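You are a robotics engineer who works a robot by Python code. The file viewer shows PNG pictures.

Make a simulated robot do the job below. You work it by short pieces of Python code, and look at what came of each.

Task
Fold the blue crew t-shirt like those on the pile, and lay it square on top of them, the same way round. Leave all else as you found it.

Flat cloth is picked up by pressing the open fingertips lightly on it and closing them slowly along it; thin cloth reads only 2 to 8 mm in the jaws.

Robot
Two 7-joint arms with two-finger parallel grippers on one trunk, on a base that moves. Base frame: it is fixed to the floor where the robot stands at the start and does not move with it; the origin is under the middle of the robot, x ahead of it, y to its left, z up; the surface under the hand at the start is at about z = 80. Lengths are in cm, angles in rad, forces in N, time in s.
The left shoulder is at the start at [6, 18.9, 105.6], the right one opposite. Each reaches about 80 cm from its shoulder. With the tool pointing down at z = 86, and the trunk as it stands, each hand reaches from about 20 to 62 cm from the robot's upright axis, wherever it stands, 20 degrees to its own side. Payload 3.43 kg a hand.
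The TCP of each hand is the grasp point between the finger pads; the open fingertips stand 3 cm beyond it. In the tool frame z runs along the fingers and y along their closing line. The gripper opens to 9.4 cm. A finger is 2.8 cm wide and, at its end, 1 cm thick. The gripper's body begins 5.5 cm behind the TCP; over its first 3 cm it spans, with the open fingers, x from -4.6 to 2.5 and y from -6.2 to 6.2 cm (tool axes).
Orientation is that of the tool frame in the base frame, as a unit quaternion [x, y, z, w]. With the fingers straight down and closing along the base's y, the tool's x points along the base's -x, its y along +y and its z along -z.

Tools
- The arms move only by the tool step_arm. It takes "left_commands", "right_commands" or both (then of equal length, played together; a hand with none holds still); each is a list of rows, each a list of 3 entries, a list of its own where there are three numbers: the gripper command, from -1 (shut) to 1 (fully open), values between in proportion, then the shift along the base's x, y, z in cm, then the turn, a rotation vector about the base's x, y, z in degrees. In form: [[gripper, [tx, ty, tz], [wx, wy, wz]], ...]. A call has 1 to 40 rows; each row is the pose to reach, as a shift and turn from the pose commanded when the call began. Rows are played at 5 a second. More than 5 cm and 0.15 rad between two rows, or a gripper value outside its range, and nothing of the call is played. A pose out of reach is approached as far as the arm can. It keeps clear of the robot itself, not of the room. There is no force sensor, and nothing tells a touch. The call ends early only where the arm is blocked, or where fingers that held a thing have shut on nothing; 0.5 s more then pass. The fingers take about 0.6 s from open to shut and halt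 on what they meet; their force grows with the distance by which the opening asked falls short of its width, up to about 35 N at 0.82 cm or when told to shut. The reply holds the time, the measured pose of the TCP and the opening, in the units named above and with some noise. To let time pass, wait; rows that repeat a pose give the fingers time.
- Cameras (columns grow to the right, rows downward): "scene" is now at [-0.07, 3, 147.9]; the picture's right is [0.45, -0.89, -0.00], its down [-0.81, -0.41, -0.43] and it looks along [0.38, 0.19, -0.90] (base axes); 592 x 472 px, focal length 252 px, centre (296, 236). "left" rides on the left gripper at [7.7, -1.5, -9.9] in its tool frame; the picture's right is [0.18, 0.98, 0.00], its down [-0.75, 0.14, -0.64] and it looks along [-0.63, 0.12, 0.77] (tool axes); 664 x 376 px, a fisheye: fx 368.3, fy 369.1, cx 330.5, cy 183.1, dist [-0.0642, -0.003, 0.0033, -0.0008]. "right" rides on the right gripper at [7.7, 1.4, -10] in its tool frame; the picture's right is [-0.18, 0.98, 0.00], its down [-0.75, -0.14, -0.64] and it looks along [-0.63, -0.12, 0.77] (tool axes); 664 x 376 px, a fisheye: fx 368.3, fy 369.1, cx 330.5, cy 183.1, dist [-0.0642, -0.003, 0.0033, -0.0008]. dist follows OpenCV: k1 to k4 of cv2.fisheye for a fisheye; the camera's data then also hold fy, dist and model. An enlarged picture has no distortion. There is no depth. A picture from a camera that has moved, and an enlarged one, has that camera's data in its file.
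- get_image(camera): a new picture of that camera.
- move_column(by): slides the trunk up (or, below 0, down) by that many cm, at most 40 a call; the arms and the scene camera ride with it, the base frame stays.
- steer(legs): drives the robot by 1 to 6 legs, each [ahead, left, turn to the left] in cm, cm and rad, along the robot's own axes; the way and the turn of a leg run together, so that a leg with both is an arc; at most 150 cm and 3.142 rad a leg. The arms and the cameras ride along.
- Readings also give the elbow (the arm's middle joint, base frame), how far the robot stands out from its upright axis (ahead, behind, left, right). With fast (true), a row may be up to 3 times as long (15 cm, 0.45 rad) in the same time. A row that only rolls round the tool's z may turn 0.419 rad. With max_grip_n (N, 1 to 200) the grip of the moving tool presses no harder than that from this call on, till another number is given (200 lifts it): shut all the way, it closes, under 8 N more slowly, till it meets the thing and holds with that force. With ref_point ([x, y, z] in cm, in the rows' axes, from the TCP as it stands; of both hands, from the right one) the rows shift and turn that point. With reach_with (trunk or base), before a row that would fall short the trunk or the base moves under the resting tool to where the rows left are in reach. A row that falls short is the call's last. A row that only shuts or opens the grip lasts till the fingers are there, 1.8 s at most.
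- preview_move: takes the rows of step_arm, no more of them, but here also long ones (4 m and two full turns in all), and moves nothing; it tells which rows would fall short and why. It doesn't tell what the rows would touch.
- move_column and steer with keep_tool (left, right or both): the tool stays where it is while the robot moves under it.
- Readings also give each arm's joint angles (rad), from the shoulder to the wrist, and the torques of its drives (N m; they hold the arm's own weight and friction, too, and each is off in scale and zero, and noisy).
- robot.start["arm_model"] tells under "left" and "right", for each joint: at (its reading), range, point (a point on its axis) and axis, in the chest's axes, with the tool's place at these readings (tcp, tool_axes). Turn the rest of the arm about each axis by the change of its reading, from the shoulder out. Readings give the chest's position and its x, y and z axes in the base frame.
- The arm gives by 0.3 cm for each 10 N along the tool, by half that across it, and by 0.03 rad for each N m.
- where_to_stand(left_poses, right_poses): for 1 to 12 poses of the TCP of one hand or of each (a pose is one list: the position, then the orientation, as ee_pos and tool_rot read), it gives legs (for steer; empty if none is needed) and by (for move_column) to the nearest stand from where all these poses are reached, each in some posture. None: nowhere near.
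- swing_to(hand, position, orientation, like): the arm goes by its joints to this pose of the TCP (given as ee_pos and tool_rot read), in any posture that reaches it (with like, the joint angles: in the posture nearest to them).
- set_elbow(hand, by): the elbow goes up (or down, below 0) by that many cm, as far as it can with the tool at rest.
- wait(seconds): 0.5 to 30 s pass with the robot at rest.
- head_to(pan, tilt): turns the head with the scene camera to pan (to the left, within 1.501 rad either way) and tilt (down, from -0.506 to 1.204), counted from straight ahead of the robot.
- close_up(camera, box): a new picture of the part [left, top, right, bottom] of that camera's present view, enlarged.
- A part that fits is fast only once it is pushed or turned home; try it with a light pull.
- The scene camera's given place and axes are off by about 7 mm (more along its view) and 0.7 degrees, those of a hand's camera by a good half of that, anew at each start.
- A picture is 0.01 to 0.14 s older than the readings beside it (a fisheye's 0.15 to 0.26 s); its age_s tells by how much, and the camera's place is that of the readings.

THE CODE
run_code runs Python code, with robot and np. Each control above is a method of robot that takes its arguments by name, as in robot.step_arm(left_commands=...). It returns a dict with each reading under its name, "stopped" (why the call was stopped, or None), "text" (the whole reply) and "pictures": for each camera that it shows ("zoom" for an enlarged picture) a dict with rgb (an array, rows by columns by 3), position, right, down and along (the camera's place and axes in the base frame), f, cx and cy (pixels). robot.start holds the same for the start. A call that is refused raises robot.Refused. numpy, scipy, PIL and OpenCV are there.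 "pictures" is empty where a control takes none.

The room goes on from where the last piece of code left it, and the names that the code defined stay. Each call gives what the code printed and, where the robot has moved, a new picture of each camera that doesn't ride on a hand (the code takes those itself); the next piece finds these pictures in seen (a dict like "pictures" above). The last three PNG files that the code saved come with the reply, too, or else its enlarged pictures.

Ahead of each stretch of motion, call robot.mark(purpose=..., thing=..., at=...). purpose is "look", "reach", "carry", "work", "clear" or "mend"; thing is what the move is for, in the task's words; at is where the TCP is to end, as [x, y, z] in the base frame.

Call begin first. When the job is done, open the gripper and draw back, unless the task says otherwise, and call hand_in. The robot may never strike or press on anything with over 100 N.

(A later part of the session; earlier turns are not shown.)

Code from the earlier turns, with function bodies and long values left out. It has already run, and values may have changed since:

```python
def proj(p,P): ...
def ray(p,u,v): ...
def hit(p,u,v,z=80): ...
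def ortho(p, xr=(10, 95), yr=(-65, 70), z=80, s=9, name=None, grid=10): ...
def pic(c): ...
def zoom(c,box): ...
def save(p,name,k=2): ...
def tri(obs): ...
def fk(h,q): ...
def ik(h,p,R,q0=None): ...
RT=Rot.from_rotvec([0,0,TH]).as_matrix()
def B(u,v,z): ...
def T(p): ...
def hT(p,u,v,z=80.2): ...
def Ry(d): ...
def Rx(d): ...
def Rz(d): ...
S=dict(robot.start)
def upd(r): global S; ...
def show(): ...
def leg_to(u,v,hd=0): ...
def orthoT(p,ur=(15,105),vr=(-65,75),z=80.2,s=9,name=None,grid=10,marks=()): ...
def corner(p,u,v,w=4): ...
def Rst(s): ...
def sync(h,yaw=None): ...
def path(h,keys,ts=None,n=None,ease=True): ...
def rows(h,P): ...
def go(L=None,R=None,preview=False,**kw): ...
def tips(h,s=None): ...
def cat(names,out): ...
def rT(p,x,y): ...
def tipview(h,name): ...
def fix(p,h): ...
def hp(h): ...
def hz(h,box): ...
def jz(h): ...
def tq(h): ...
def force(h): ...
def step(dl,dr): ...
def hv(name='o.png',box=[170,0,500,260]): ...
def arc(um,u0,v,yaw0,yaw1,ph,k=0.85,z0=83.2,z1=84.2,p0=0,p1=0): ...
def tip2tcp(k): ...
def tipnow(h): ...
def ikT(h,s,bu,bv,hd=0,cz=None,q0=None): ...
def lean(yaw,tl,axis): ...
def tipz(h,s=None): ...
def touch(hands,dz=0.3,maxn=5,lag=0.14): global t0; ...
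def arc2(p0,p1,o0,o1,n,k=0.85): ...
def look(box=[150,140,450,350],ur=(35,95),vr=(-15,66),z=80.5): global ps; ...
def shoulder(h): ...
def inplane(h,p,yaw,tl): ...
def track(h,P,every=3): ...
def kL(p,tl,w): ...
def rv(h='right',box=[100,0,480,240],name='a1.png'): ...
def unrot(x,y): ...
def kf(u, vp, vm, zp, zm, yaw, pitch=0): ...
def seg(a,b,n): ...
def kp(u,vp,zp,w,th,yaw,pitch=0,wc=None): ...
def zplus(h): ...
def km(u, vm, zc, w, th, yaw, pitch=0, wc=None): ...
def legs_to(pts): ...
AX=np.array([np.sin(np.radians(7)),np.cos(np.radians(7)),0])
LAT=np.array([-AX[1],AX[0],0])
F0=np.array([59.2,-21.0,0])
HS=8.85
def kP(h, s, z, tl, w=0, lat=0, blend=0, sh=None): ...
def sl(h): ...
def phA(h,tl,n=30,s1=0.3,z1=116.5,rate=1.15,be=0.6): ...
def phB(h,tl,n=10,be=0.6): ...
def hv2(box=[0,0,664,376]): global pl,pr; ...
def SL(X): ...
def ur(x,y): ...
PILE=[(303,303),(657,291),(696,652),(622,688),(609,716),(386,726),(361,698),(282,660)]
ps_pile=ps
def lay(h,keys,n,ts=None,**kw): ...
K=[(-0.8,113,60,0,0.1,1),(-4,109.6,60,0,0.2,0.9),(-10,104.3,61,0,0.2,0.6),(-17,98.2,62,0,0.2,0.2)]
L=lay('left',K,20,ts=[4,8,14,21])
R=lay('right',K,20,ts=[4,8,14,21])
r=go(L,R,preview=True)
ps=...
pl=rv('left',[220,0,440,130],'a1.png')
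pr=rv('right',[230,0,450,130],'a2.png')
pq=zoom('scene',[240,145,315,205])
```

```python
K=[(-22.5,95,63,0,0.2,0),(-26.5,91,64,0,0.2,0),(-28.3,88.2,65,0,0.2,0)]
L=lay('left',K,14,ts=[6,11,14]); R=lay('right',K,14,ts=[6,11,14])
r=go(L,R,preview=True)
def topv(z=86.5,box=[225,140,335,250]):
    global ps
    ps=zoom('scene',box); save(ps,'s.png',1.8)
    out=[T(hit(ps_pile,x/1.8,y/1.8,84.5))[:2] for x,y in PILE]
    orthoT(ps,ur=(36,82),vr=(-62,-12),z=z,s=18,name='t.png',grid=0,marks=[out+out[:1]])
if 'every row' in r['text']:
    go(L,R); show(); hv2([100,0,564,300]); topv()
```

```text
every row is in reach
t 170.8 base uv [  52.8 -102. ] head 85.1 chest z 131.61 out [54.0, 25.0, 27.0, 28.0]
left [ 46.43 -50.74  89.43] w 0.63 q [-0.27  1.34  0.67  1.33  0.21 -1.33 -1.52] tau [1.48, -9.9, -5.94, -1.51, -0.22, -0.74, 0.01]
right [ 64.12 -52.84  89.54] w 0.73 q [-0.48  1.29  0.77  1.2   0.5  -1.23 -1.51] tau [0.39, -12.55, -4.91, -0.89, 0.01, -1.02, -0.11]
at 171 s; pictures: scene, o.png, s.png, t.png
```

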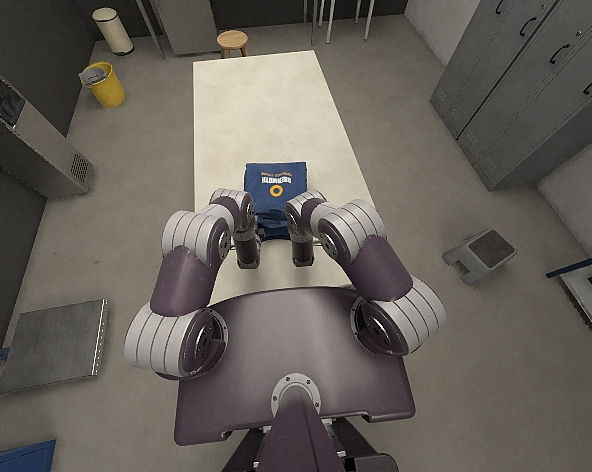

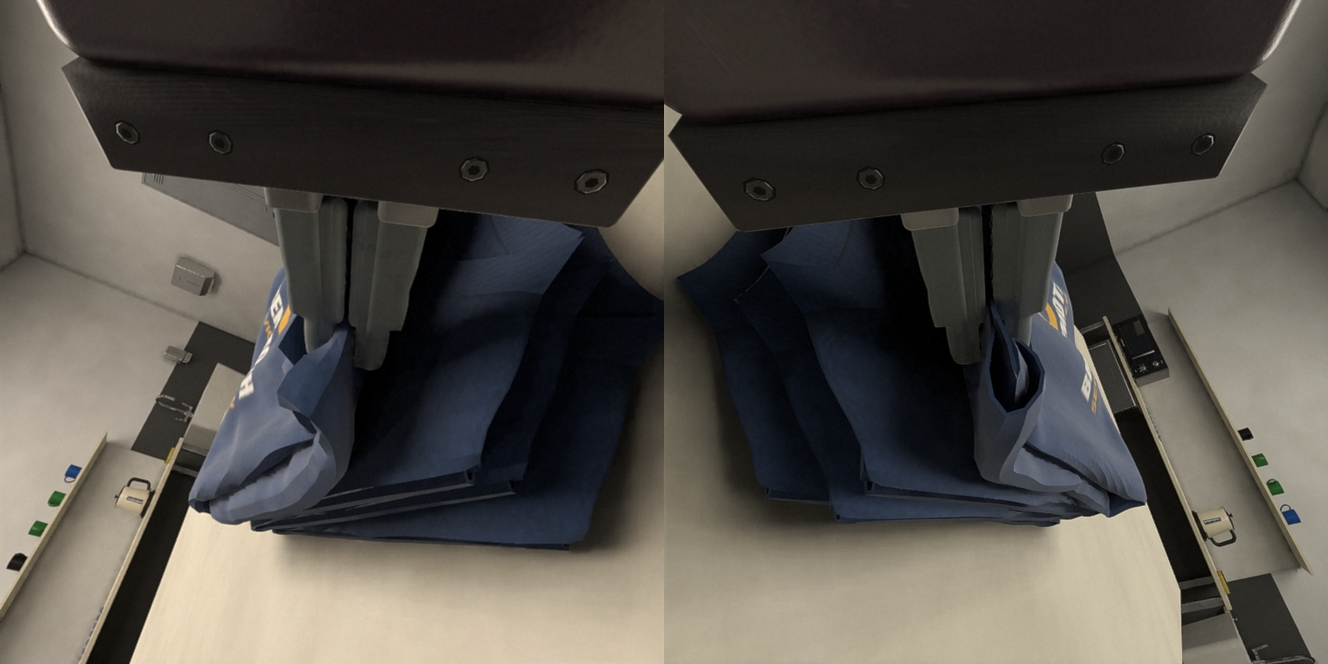

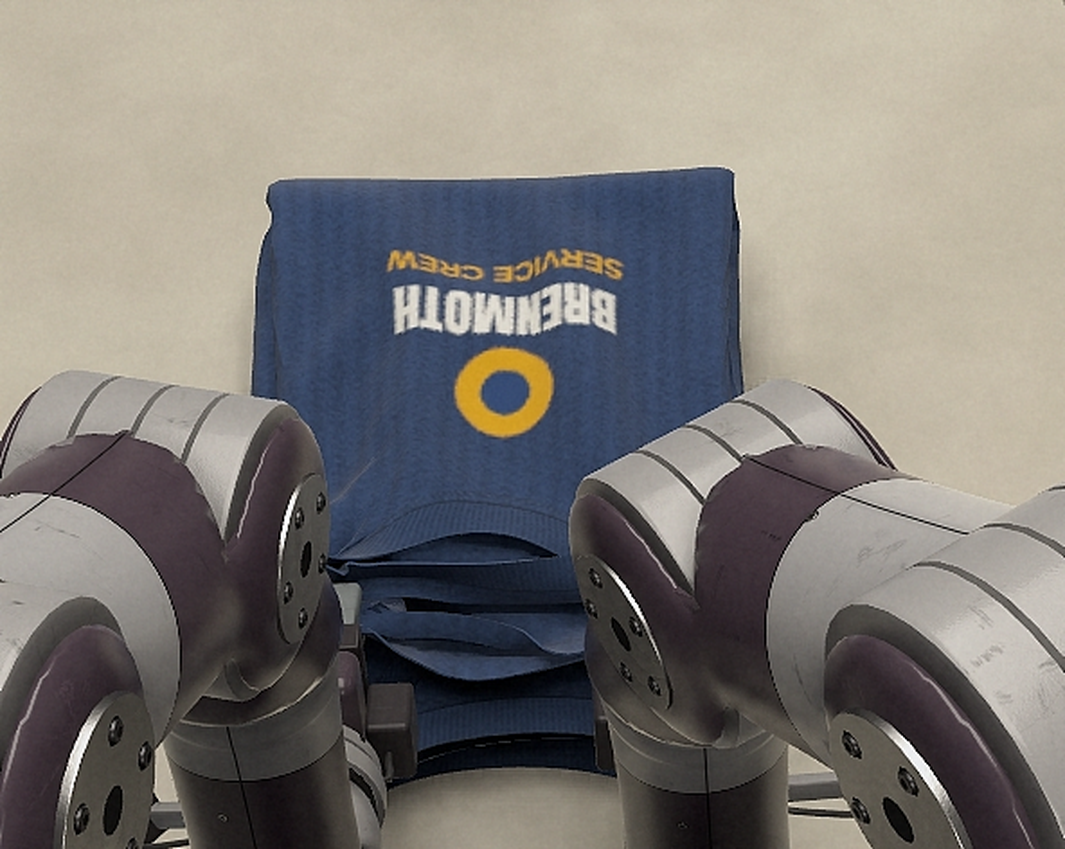

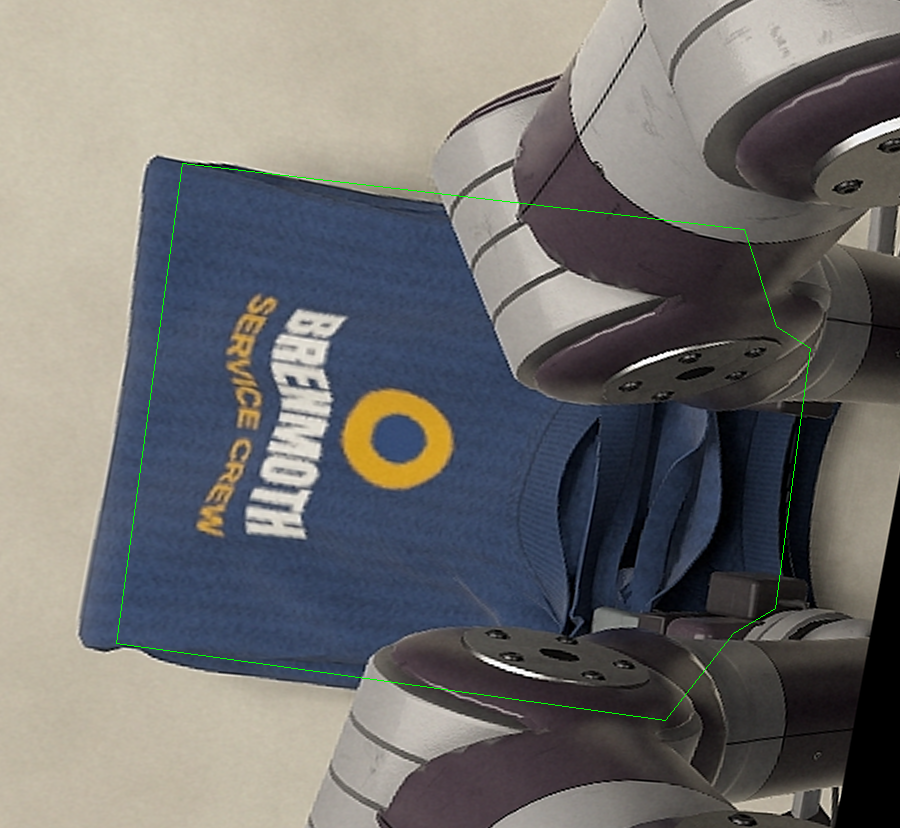

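```python
for nm,o in [('far L',[(ps,270/1.8,186/1.8),(pl,*ur(190,503))]),('far R',[(ps,733/1.8,172/1.8),(pr,*ur(481,500))]),('H top',[(ps,394/1.8,332/1.8),(pl,*ur(251,398))]),('B top',[(ps,616/1.8,333/1.8),(pr,*ur(421,398))])]:
    X,e=tri(o); print(nm,SL(X),e)
print('pile logo',[SL(hit(ps_pile,x/1.8,y/1.8,85)) for x,y in [(395,451),(572,443),(485,493)]])
pl=rv('left',[240,0,460,120],'a1.png'); pr=rv('right',[200,0,420,120],'a2.png')
```

```text
far L [ 0.4 13.  89. ] [0.09, 0.09]
far R [ -0.8 -13.3  89.5] [0.4, 0.4]
H top [-10.    6.1  88.3] [0.2, 0.2]
B top [-11.3  -6.5  88.8] [0.09, 0.09]
pile logo [array([-13.6,   6.1,  85. ]), array([-13.7,  -6.5,  85. ]), array([-17.6,  -0.2,  85. ])]
at 171 s; pictures: a1.png, a2.png
```

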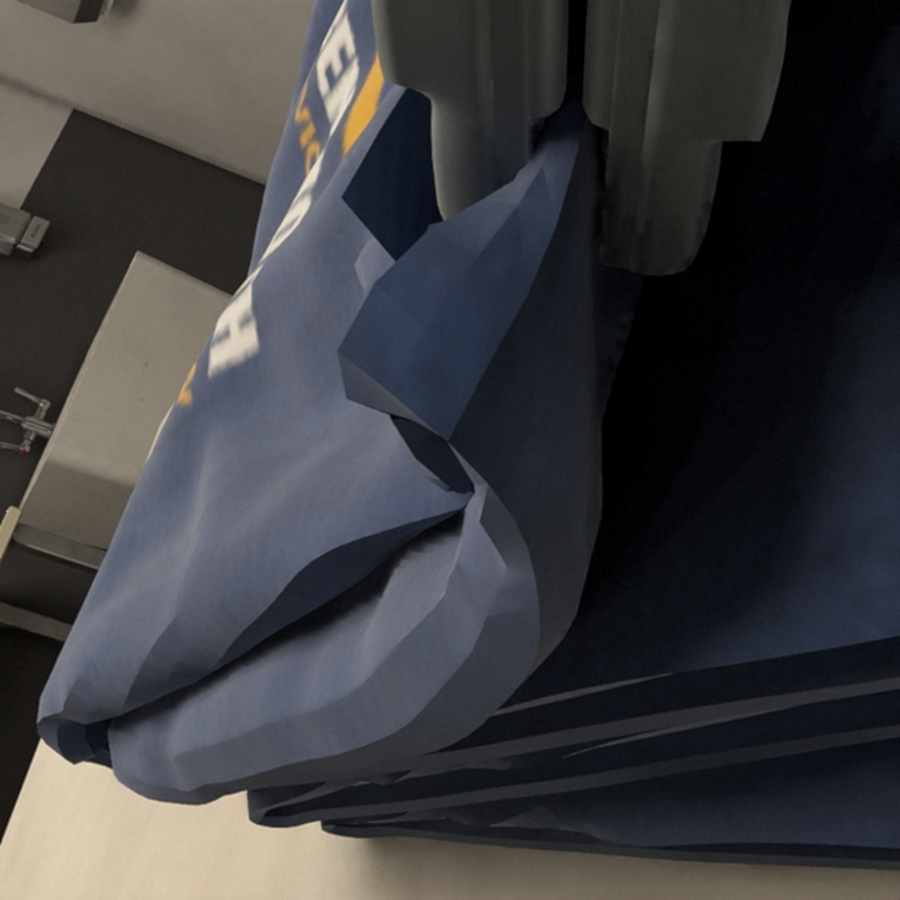

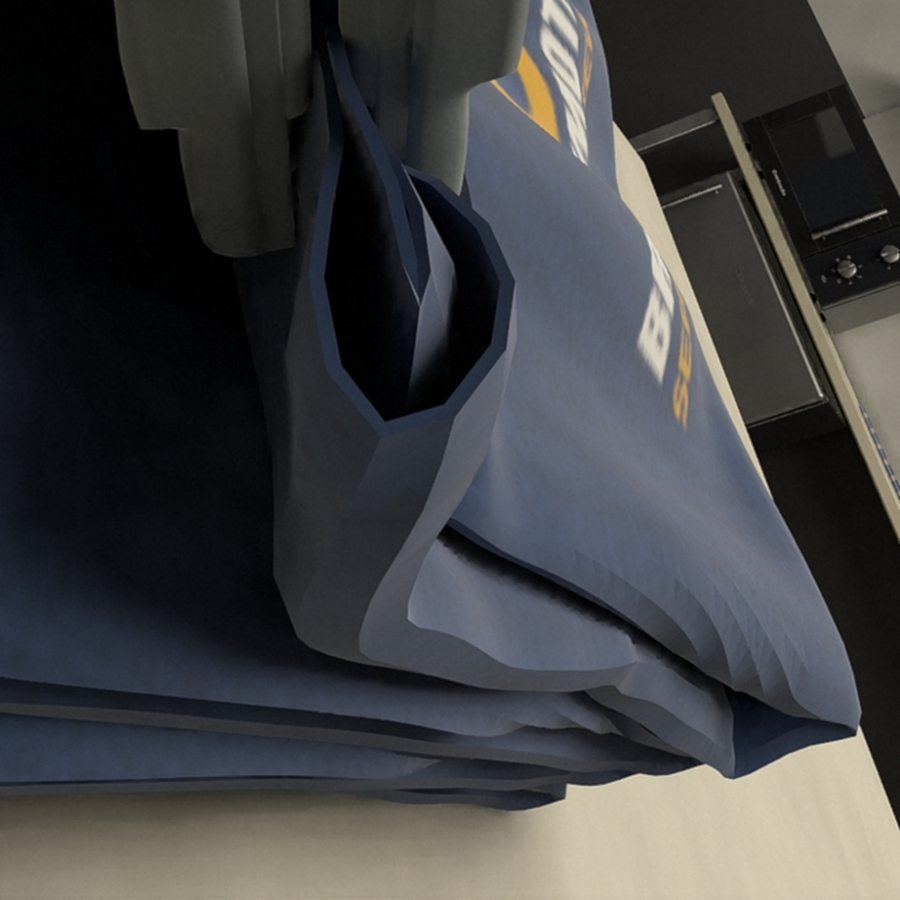

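```python
robot.mark(purpose='clear',thing='folded blue t-shirt',at=(RT@(F0+AX*-38+[0,0,95])).tolist())
def kO(h,s,z,tl,w):
    # s,z: where the lower finger's inner face ends
    t=np.radians(tl); e=max(w-0.7,0)/2
    return kP(h,s+e*np.cos(t),z+e*np.sin(t),tl,w=w,lat=0.2)
K=[(-28.4,87.3,62,0),(-28.6,87.2,60,2.6),(-31.5,87.0,55,2.8),(-35.5,87.2,48,2.8),(-37,91,35,2.8)]
L=path('left',[kO('left',*k) for k in K],ts=[3,7,11,15,20],n=22); R=path('right',[kO('right',*k) for k in K],ts=[3,7,11,15,20],n=22)
r=go(L,R,preview=True)
if 'every row' in r['text']:
    go(L,R); show(); hv2([100,0,564,300]); topv(z=87.5)
```

```text
every row is in reach
t 175.7 base uv [  52.8 -102. ] head 85.1 chest z 131.6 out [47.0, 25.0, 27.0, 28.0]
left [ 45.57 -57.55  94.08] w 2.84 q [-0.27  0.9   0.66  1.78  0.18 -0.81 -1.5 ] tau [1.63, -9.11, -6.81, -1.31, -0.19, -0.43, 0.0]
right [ 63.24 -59.67  94.19] w 2.74 q [-0.48  0.83  0.77  1.65  0.46 -0.71 -1.49] tau [0.25, -11.11, -6.28, -1.54, 0.1, -0.67, -0.07]
at 176 s; pictures: scene, o.png, s.png, t.png
```

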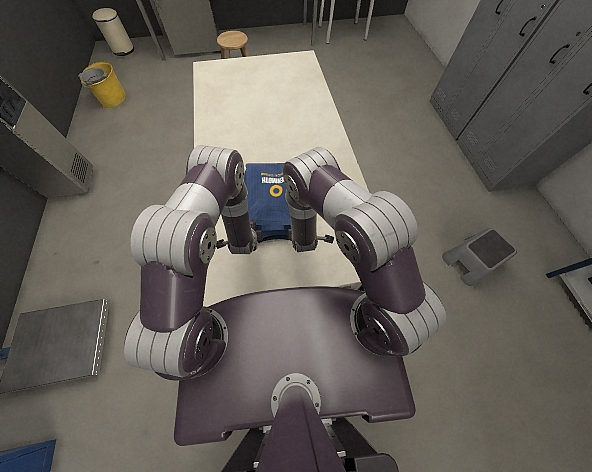

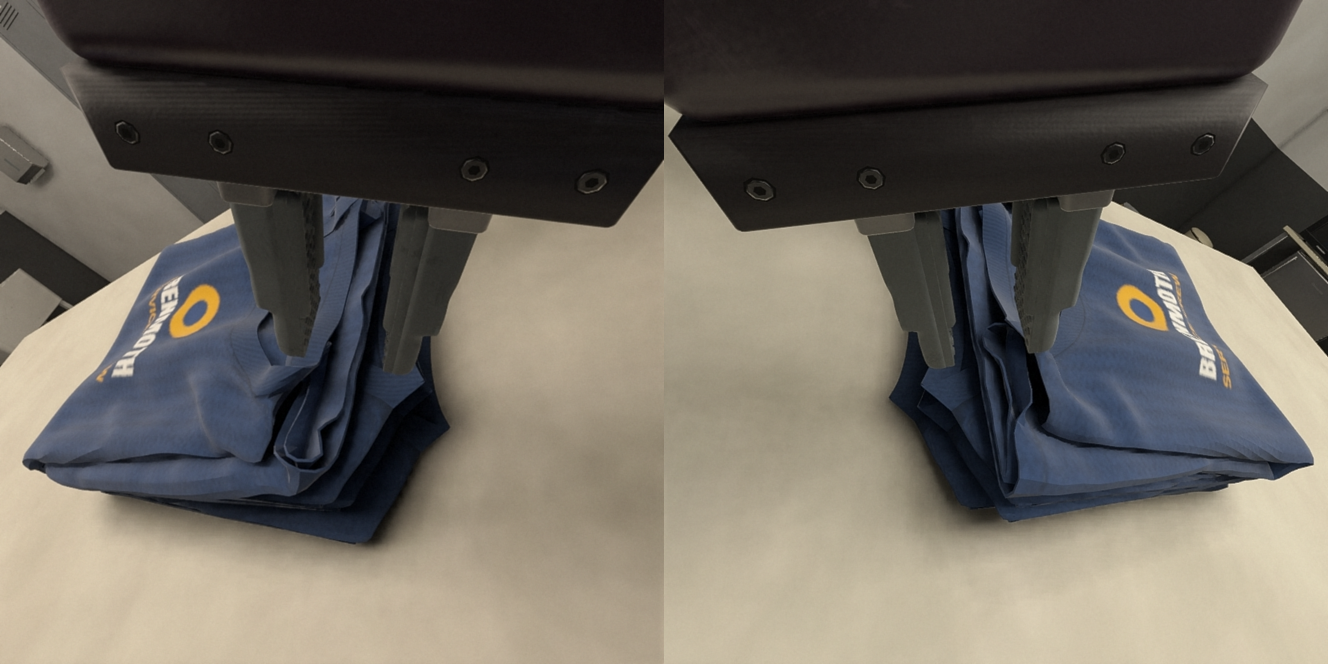

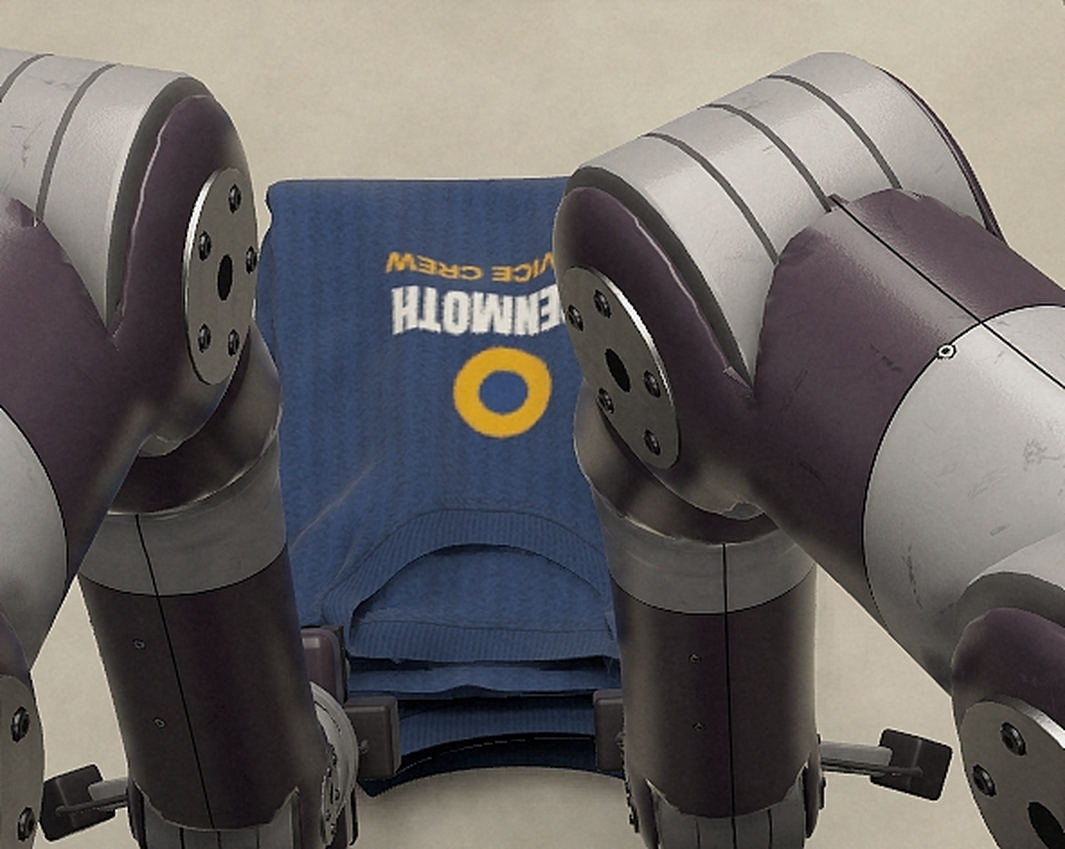

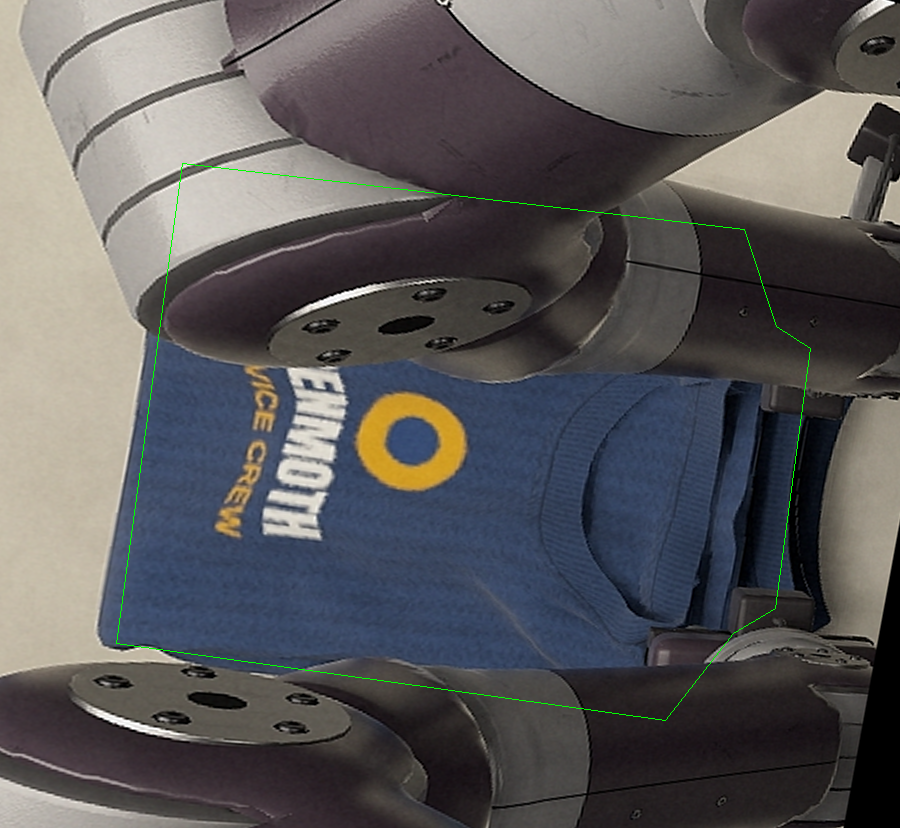

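```python
pl=rv('left',[260,0,480,170],'a1.png'); pr=rv('right',[190,0,410,170],'a2.png')
pq=zoom('scene',[245,195,315,245]); save(pq,'a3.png',1.8)
```

```text
at 176 s; pictures: a1.png, a2.png, a3.png
```

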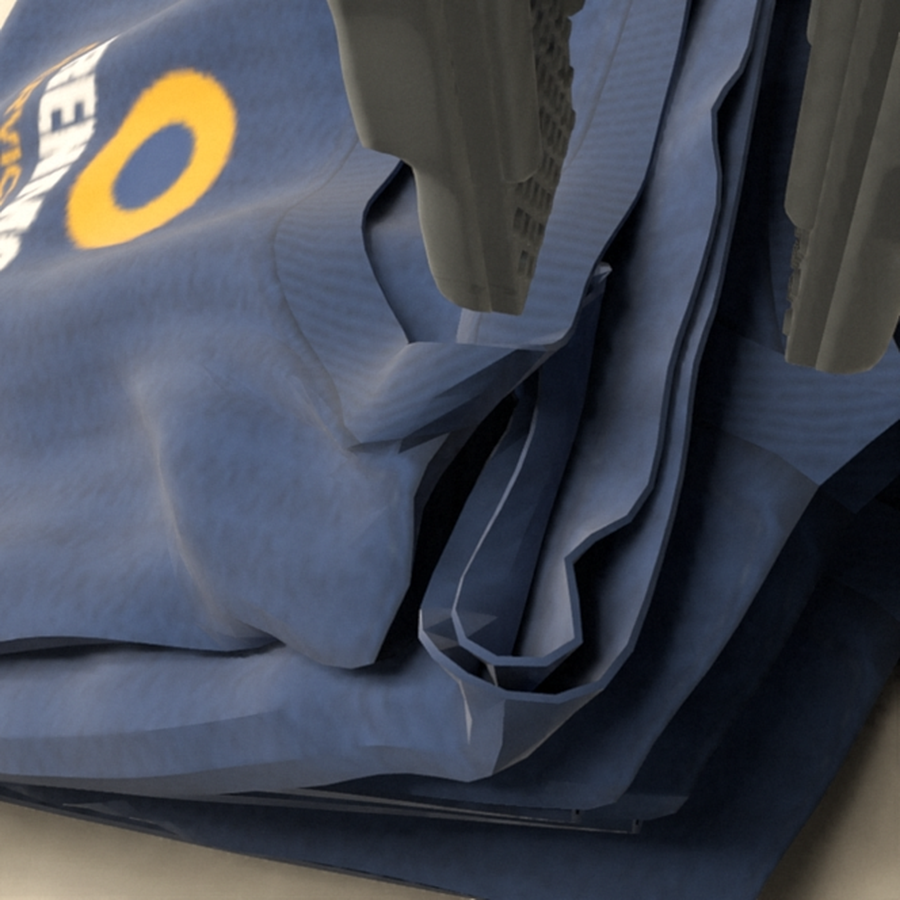

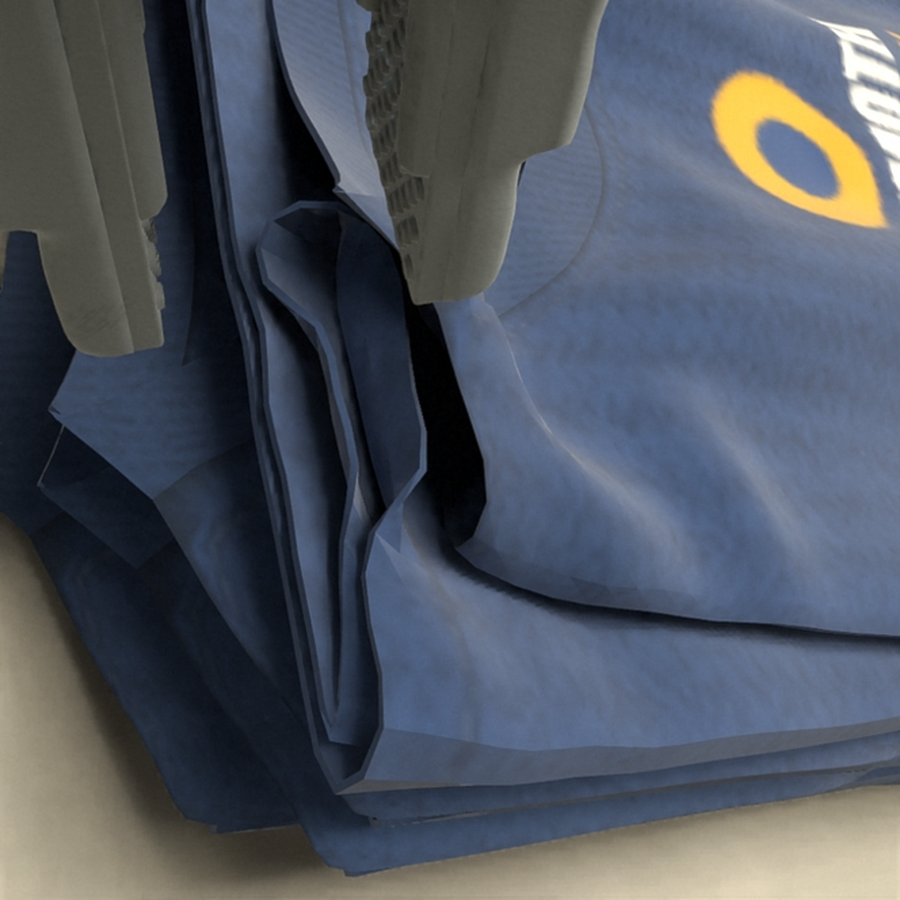

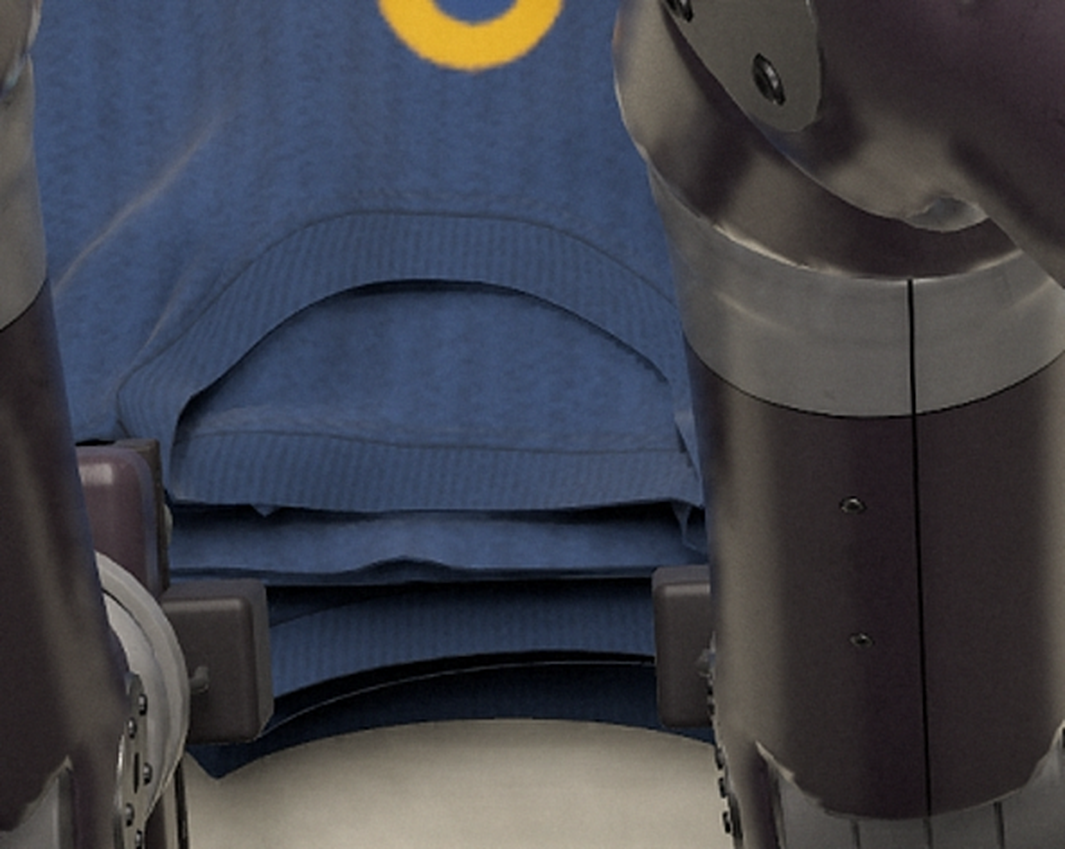

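```python
def tr(nm,*o):
    X,e=tri(o); print(nm,SL(X),e)
q=lambda x,y:(pq,x/1.8,y/1.8); l=lambda x,y:(pl,*unrot(x,y)); rr=lambda x,y:(pr,*unrot(x,y))
tr('collar L end',q(170,497),l(545,348)); tr('tip folded',q(118,400),l(355,448)); tr('neck L',q(182,412),l(410,342)); tr('flap L pt',q(265,517),l(605,268))
tr('collar R end',q(700,503),rr(337,185)); tr('flap R lip',q(685,540),rr(262,250)); tr('hem mid bump',q(410,560),l(716,108))
tr('pile L tip',q(219,778),l(960,500))
for nm,f,pts in [('L shoulder corner',l,[(375,660),(415,500)]),('L hem corner',l,[(420,615),(505,697),(640,640)]),('R shoulder',rr,[(458,547),(487,500),(435,310)]),('R hem',rr,[(340,793),(425,440)])]:
    for pt in pts:
        p_,u_,v_=f(*pt); print(nm,pt,[SL(hit(p_,u_,v_,z)) for z in (86,87,88,89)])
```

```text
collar L end [-30.8   8.   88.1] [0.37, 0.37]
tip folded [-27.7   9.5  88.3] [0.1, 0.1]
neck L [-28.3   7.7  88.5] [0.17, 0.17]
flap L pt [-30.8   5.8  86.9] [0.25, 0.25]
collar R end [-32.3  -5.4  89.2] [0.18, 0.18]
flap R lip [-31.9  -5.   86.6] [0.2, 0.2]
hem mid bump [-32.1   2.1  86.3] [0.32, 0.32]
pile L tip [-35.2   7.8  81.1] [0.0, 0.0]
L shoulder corner (375, 660) [array([-27.3,  12. ,  86. ]), array([-28.4,  12.3,  87. ]), array([-29.5,  12.7,  88. ]), array([-30.6,  13. ,  89. ])]
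L shoulder corner (415, 500) [array([-27.1,   9.3,  86. ]), array([-28.2,   9.8,  87. ]), array([-29.3,  10.3,  88. ]), array([-30.4,  10.8,  89. ])]
L hem corner (420, 615) [array([-28. ,  11.3,  86. ]), array([-29.1,  11.7,  87. ]), array([-30.1,  12. ,  88. ]), array([-31.2,  12.4,  89. ])]
L hem corner (505, 697) [array([-30.3,  12.5,  86. ]), array([-31.2,  12.8,  87. ]), array([-32.1,  13.1,  88. ]), array([-33. ,  13.4,  89. ])]
L hem corner (640, 640) [array([-32.6,  11.7,  86. ]), array([-33.3,  12.1,  87. ]), array([-34.1,  12.4,  88. ]), array([-34.8,  12.7,  89. ])]
R shoulder (458, 547) [array([-28.7,  -9.8,  86. ]), array([-29.7, -10.2,  87. ]), array([-30.7, -10.6,  88. ]), array([-31.6, -11. ,  89. ])]
R shoulder (487, 500) [array([-27.7,  -8.9,  86. ]), array([-28.7,  -9.4,  87. ]), array([-29.8,  -9.9,  88. ]), array([-30.8, -10.3,  89. ])]
R shoulder (435, 310) [array([-27.7,  -5.1,  86. ]), array([-28.8,  -5.8,  87. ]), array([-29.8,  -6.5,  88. ]), array([-30.8,  -7.3,  89. ])]
R hem (340, 793) [array([-32. , -13.3,  86. ]), array([-32.8, -13.5,  87. ]), array([-33.6, -13.7,  88. ]), array([-34.4, -13.9,  89. ])]
R hem (425, 440) [array([-28.8,  -7.9,  86. ]), array([-29.8,  -8.4,  87. ]), array([-30.8,  -9. ,  88. ]), array([-31.8,  -9.5,  89. ])]
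at 176 s; pictures: none, as the robot has not moved
```

```python
robot.mark(purpose='mend',thing='collar of the folded blue t-shirt',at=(RT@(F0+AX*-32+[0,0,89.5])).tolist())
def kE(h,s,z,tl,w,lat,wg=None):
    t=np.radians(tl); e=(w if wg is None else wg)/2
    return kP(h,s+e*np.cos(t),z+e*np.sin(t),tl,w=w,lat=lat-(HS if h=='left' else -HS))
L=path('left',[kE('left',-33.3,87.7,56,2.8,7.1)],n=9); R=path('right',[kE('right',-33.3,87.7,56,2.8,-7.0)],n=9)
r=go(L,R,preview=True)
if 'every row' in r['text']:
    go(L,R); show()
    pl0,pr0=pl,pr
    pl=rv('left',[220,0,440,170],'a1.png'); pr=rv('right',[230,0,450,170],'a2.png')
```

```text
every row is in reach
t 177.9 base uv [  52.8 -102. ] head 85.1 chest z 131.6 out [50.0, 25.0, 27.0, 28.0]
left [ 47.88 -54.94  90.6 ] w 2.84 q [-0.37  1.18  0.73  1.5   0.29 -1.23 -1.48] tau [1.52, -9.22, -5.7, -1.21, -0.2, -0.68, 0.05]
right [ 61.95 -56.68  90.6 ] w 2.74 q [-0.58  1.13  0.81  1.36  0.57 -1.12 -1.46] tau [0.18, -11.82, -5.21, -1.27, 0.18, -1.02, -0.02]
at 178 s; pictures: scene, a1.png, a2.png
```

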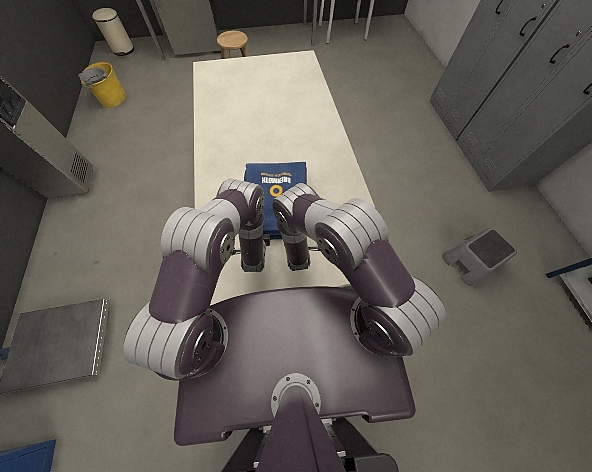

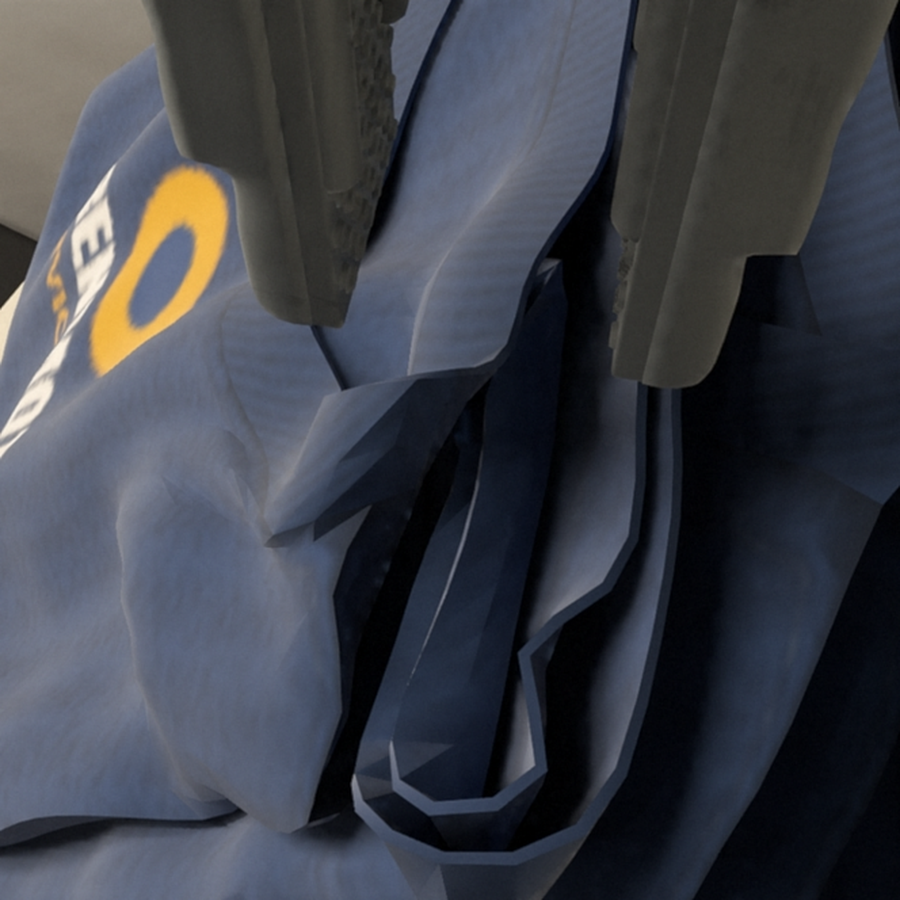

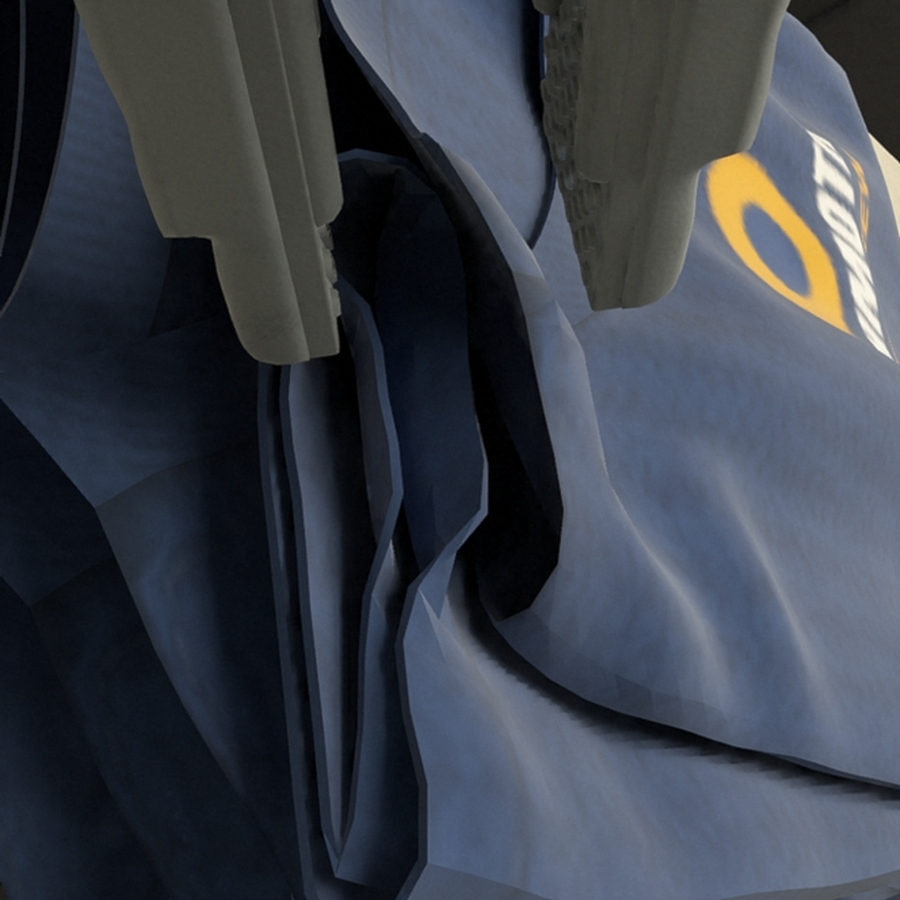

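```python
l0=lambda x,y:(pl0,*unrot(x,y)); r0=lambda x,y:(pr0,*unrot(x,y))
for nm,a_,b_ in [('collar L end',(545,348),(497,372)),('tip',(355,448),(265,545)),('flap pt',(605,268),(550,260)),('hem corner top',(420,615),(355,777)),('shoulder pt',(415,500),(333,595)),('shoulder corner',(375,660),(305,828)),('hem body',(640,505),(635,540))]: tr('L '+nm,l0(*a_),l(*b_))
for nm,a_,b_ in [('collar R end',(337,185),(420,133)),('flap upper kink',(425,440),(487,470)),('flap lower kink',(357,475),(402,490)),('shoulder',(487,500),(563,510)),('shoulder corner',(458,547),(497,622)),('flap top',(300,205),(358,152)),('shoulder pt',(435,310),(525,285))]: tr('R '+nm,r0(*a_),rr(*b_))
```

```text
L collar L end [-30.6   7.4  87.3] [0.06, 0.06]
L tip [-28.8   9.9  89. ] [0.01, 0.01]
L flap pt [-31.6   6.2  87.5] [0.03, 0.03]
L hem corner top [-30.   12.1  87.9] [0.09, 0.09]
L shoulder pt [-29.9  10.5  88.5] [0.04, 0.04]
L shoulder corner [-29.5  12.7  88. ] [0.01, 0.01]
L hem body [-32.3   9.6  86.2] [0.16, 0.16]
R collar R end [-31.8  -4.8  88.5] [0.01, 0.01]
R flap upper kink [-30.7  -8.9  87.9] [0.01, 0.01]
R flap lower kink [-31.7  -9.3  87.3] [0.05, 0.05]
R shoulder [-30.6 -10.   88.7] [0.24, 0.24]
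R shoulder corner [-29.8 -10.3  87.1] [0.04, 0.04]
R flap top [-31.9  -4.6  87.5] [0.01, 0.01]
R shoulder pt [-31.   -7.2  89.1] [0.12, 0.12]
at 178 s; pictures: none, as the robot has not moved
```

```python
L=path('left',[kE('left',-31.2,88.0,56,2.8,7.2),kE('left',-30.9,87.1,56,2.8,7.2),kE('left',-29.0,87.0,58,2.8,7.2)],n=11)
R=path('right',[kE('right',-31.7,88.4,56,2.8,-7.0),kE('right',-30.8,88.1,56,2.8,-7.0),kE('right',-29.3,87.9,58,2.8,-7.0)],n=11)
go(L,R); show()
pl=rv('left',[220,0,440,170],'a1.png'); pr=rv('right',[230,0,450,170],'a2.png')
```

```text
t 180.6 base uv [  52.8 -102. ] head 85.1 chest z 131.6 out [54.0, 25.0, 27.0, 28.0]
left [ 48.35 -50.76  89.78] w 2.84 q [-0.32  1.25  0.66  1.38  0.26 -1.15 -1.52] tau [1.62, -9.56, -6.61, -2.4, -0.21, -0.68, 0.03]
right [ 62.38 -52.76  90.82] w 2.74 q [-0.51  1.17  0.75  1.29  0.54 -1.07 -1.53] tau [0.14, -12.65, -6.0, -1.67, 0.01, -0.98, -0.06]
at 181 s; pictures: scene, a1.png, a2.png
```

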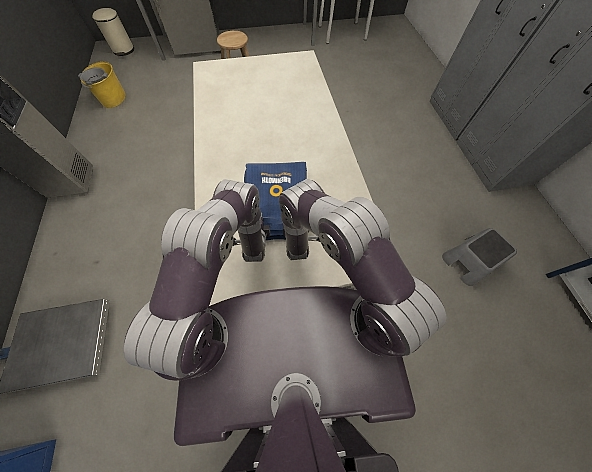

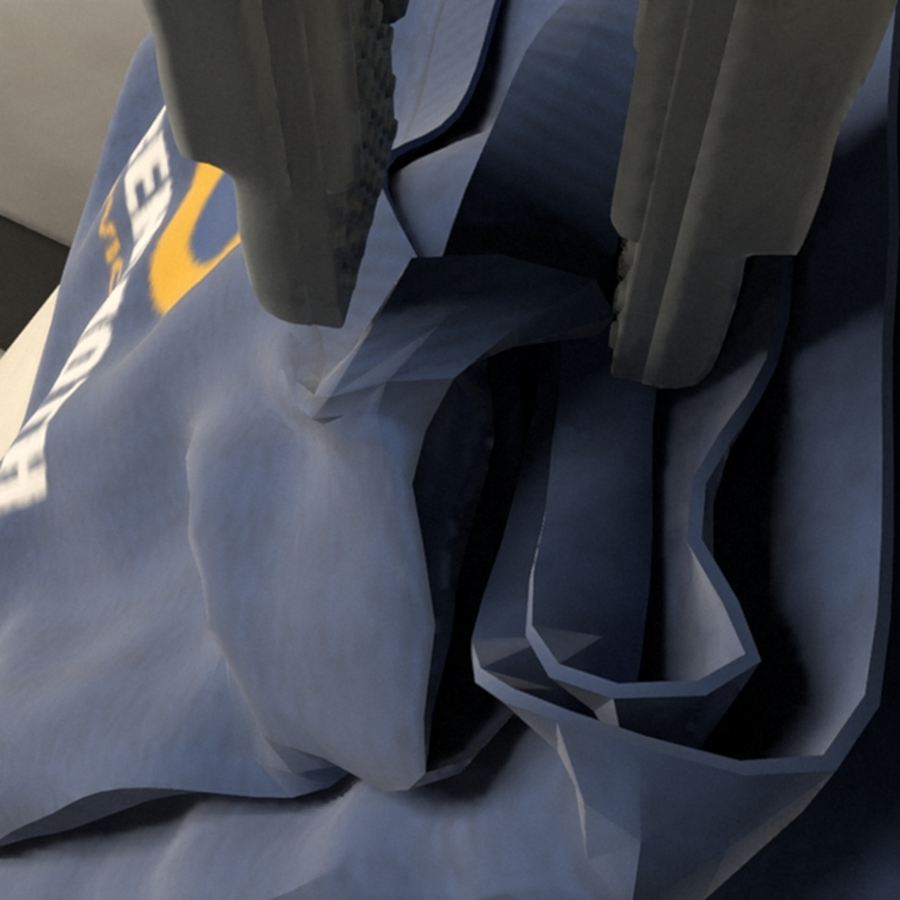

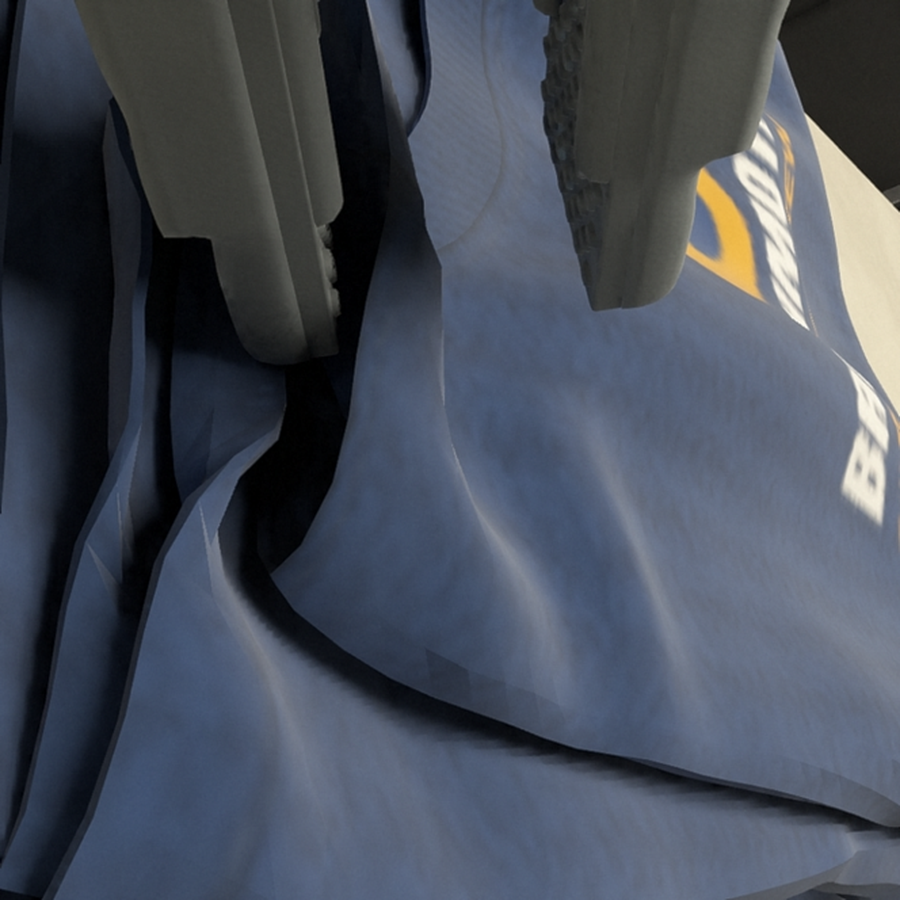

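```python
L=path('left',[kE('left',-28.7,87.2,58,1.6,7.2,1.9),kE('left',-28.6,87.4,58,0,7.2,0.4)],n=6,ease=False)
R=path('right',[kE('right',-28.7,87.9,58,1.6,-7.0,1.9),kE('right',-28.6,87.9,58,0,-7.0,0.3)],n=6,ease=False)
go(np.vstack([L,L[-1]]),np.vstack([R,R[-1]])); show()
hv('o0.png')
if min(S['left_gripper_width'],S['right_gripper_width'])>0.1:
    L=path('left',[kE('left',-31.3,87.5,60,0,7.5,0.4)],n=8); R=path('right',[kE('right',-31.3,87.7,60,0,-7.3,0.3)],n=8)
    go(L,R); show(); hv2([100,0,564,300]); topv(z=87.5)
```

```text
t 182.5 base uv [  52.8 -102. ] head 85.1 chest z 131.6 out [54.0, 25.0, 27.0, 28.0]
left [ 48.27 -50.9   89.19] w 0.3 q [-0.32  1.28  0.66  1.36  0.26 -1.16 -1.52] tau [1.4, -9.49, -5.86, -1.57, -0.2, -0.6, 0.07]
right [ 62.38 -52.77  89.69] w 0.23 q [-0.51  1.22  0.74  1.25  0.54 -1.08 -1.53] tau [-0.08, -12.54, -5.49, -1.4, 0.02, -1.01, -0.08]
t 184.6 base uv [  52.8 -102. ] head 85.1 chest z 131.6 out [51.0, 25.0, 27.0, 28.0]
left [ 47.7  -53.65  89.18] w 0.3 q [-0.35  1.27  0.72  1.4   0.28 -1.28 -1.49] tau [1.57, -8.59, -5.62, -1.54, -0.24, -0.67, 0.04]
right [ 62.35 -55.52  89.36] w 0.26 q [-0.56  1.23  0.8   1.27  0.56 -1.18 -1.48] tau [0.4, -12.11, -4.82, -0.92, 0.1, -0.88, -0.11]
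at 185 s; pictures: scene, o.png, s.png, t.png
```

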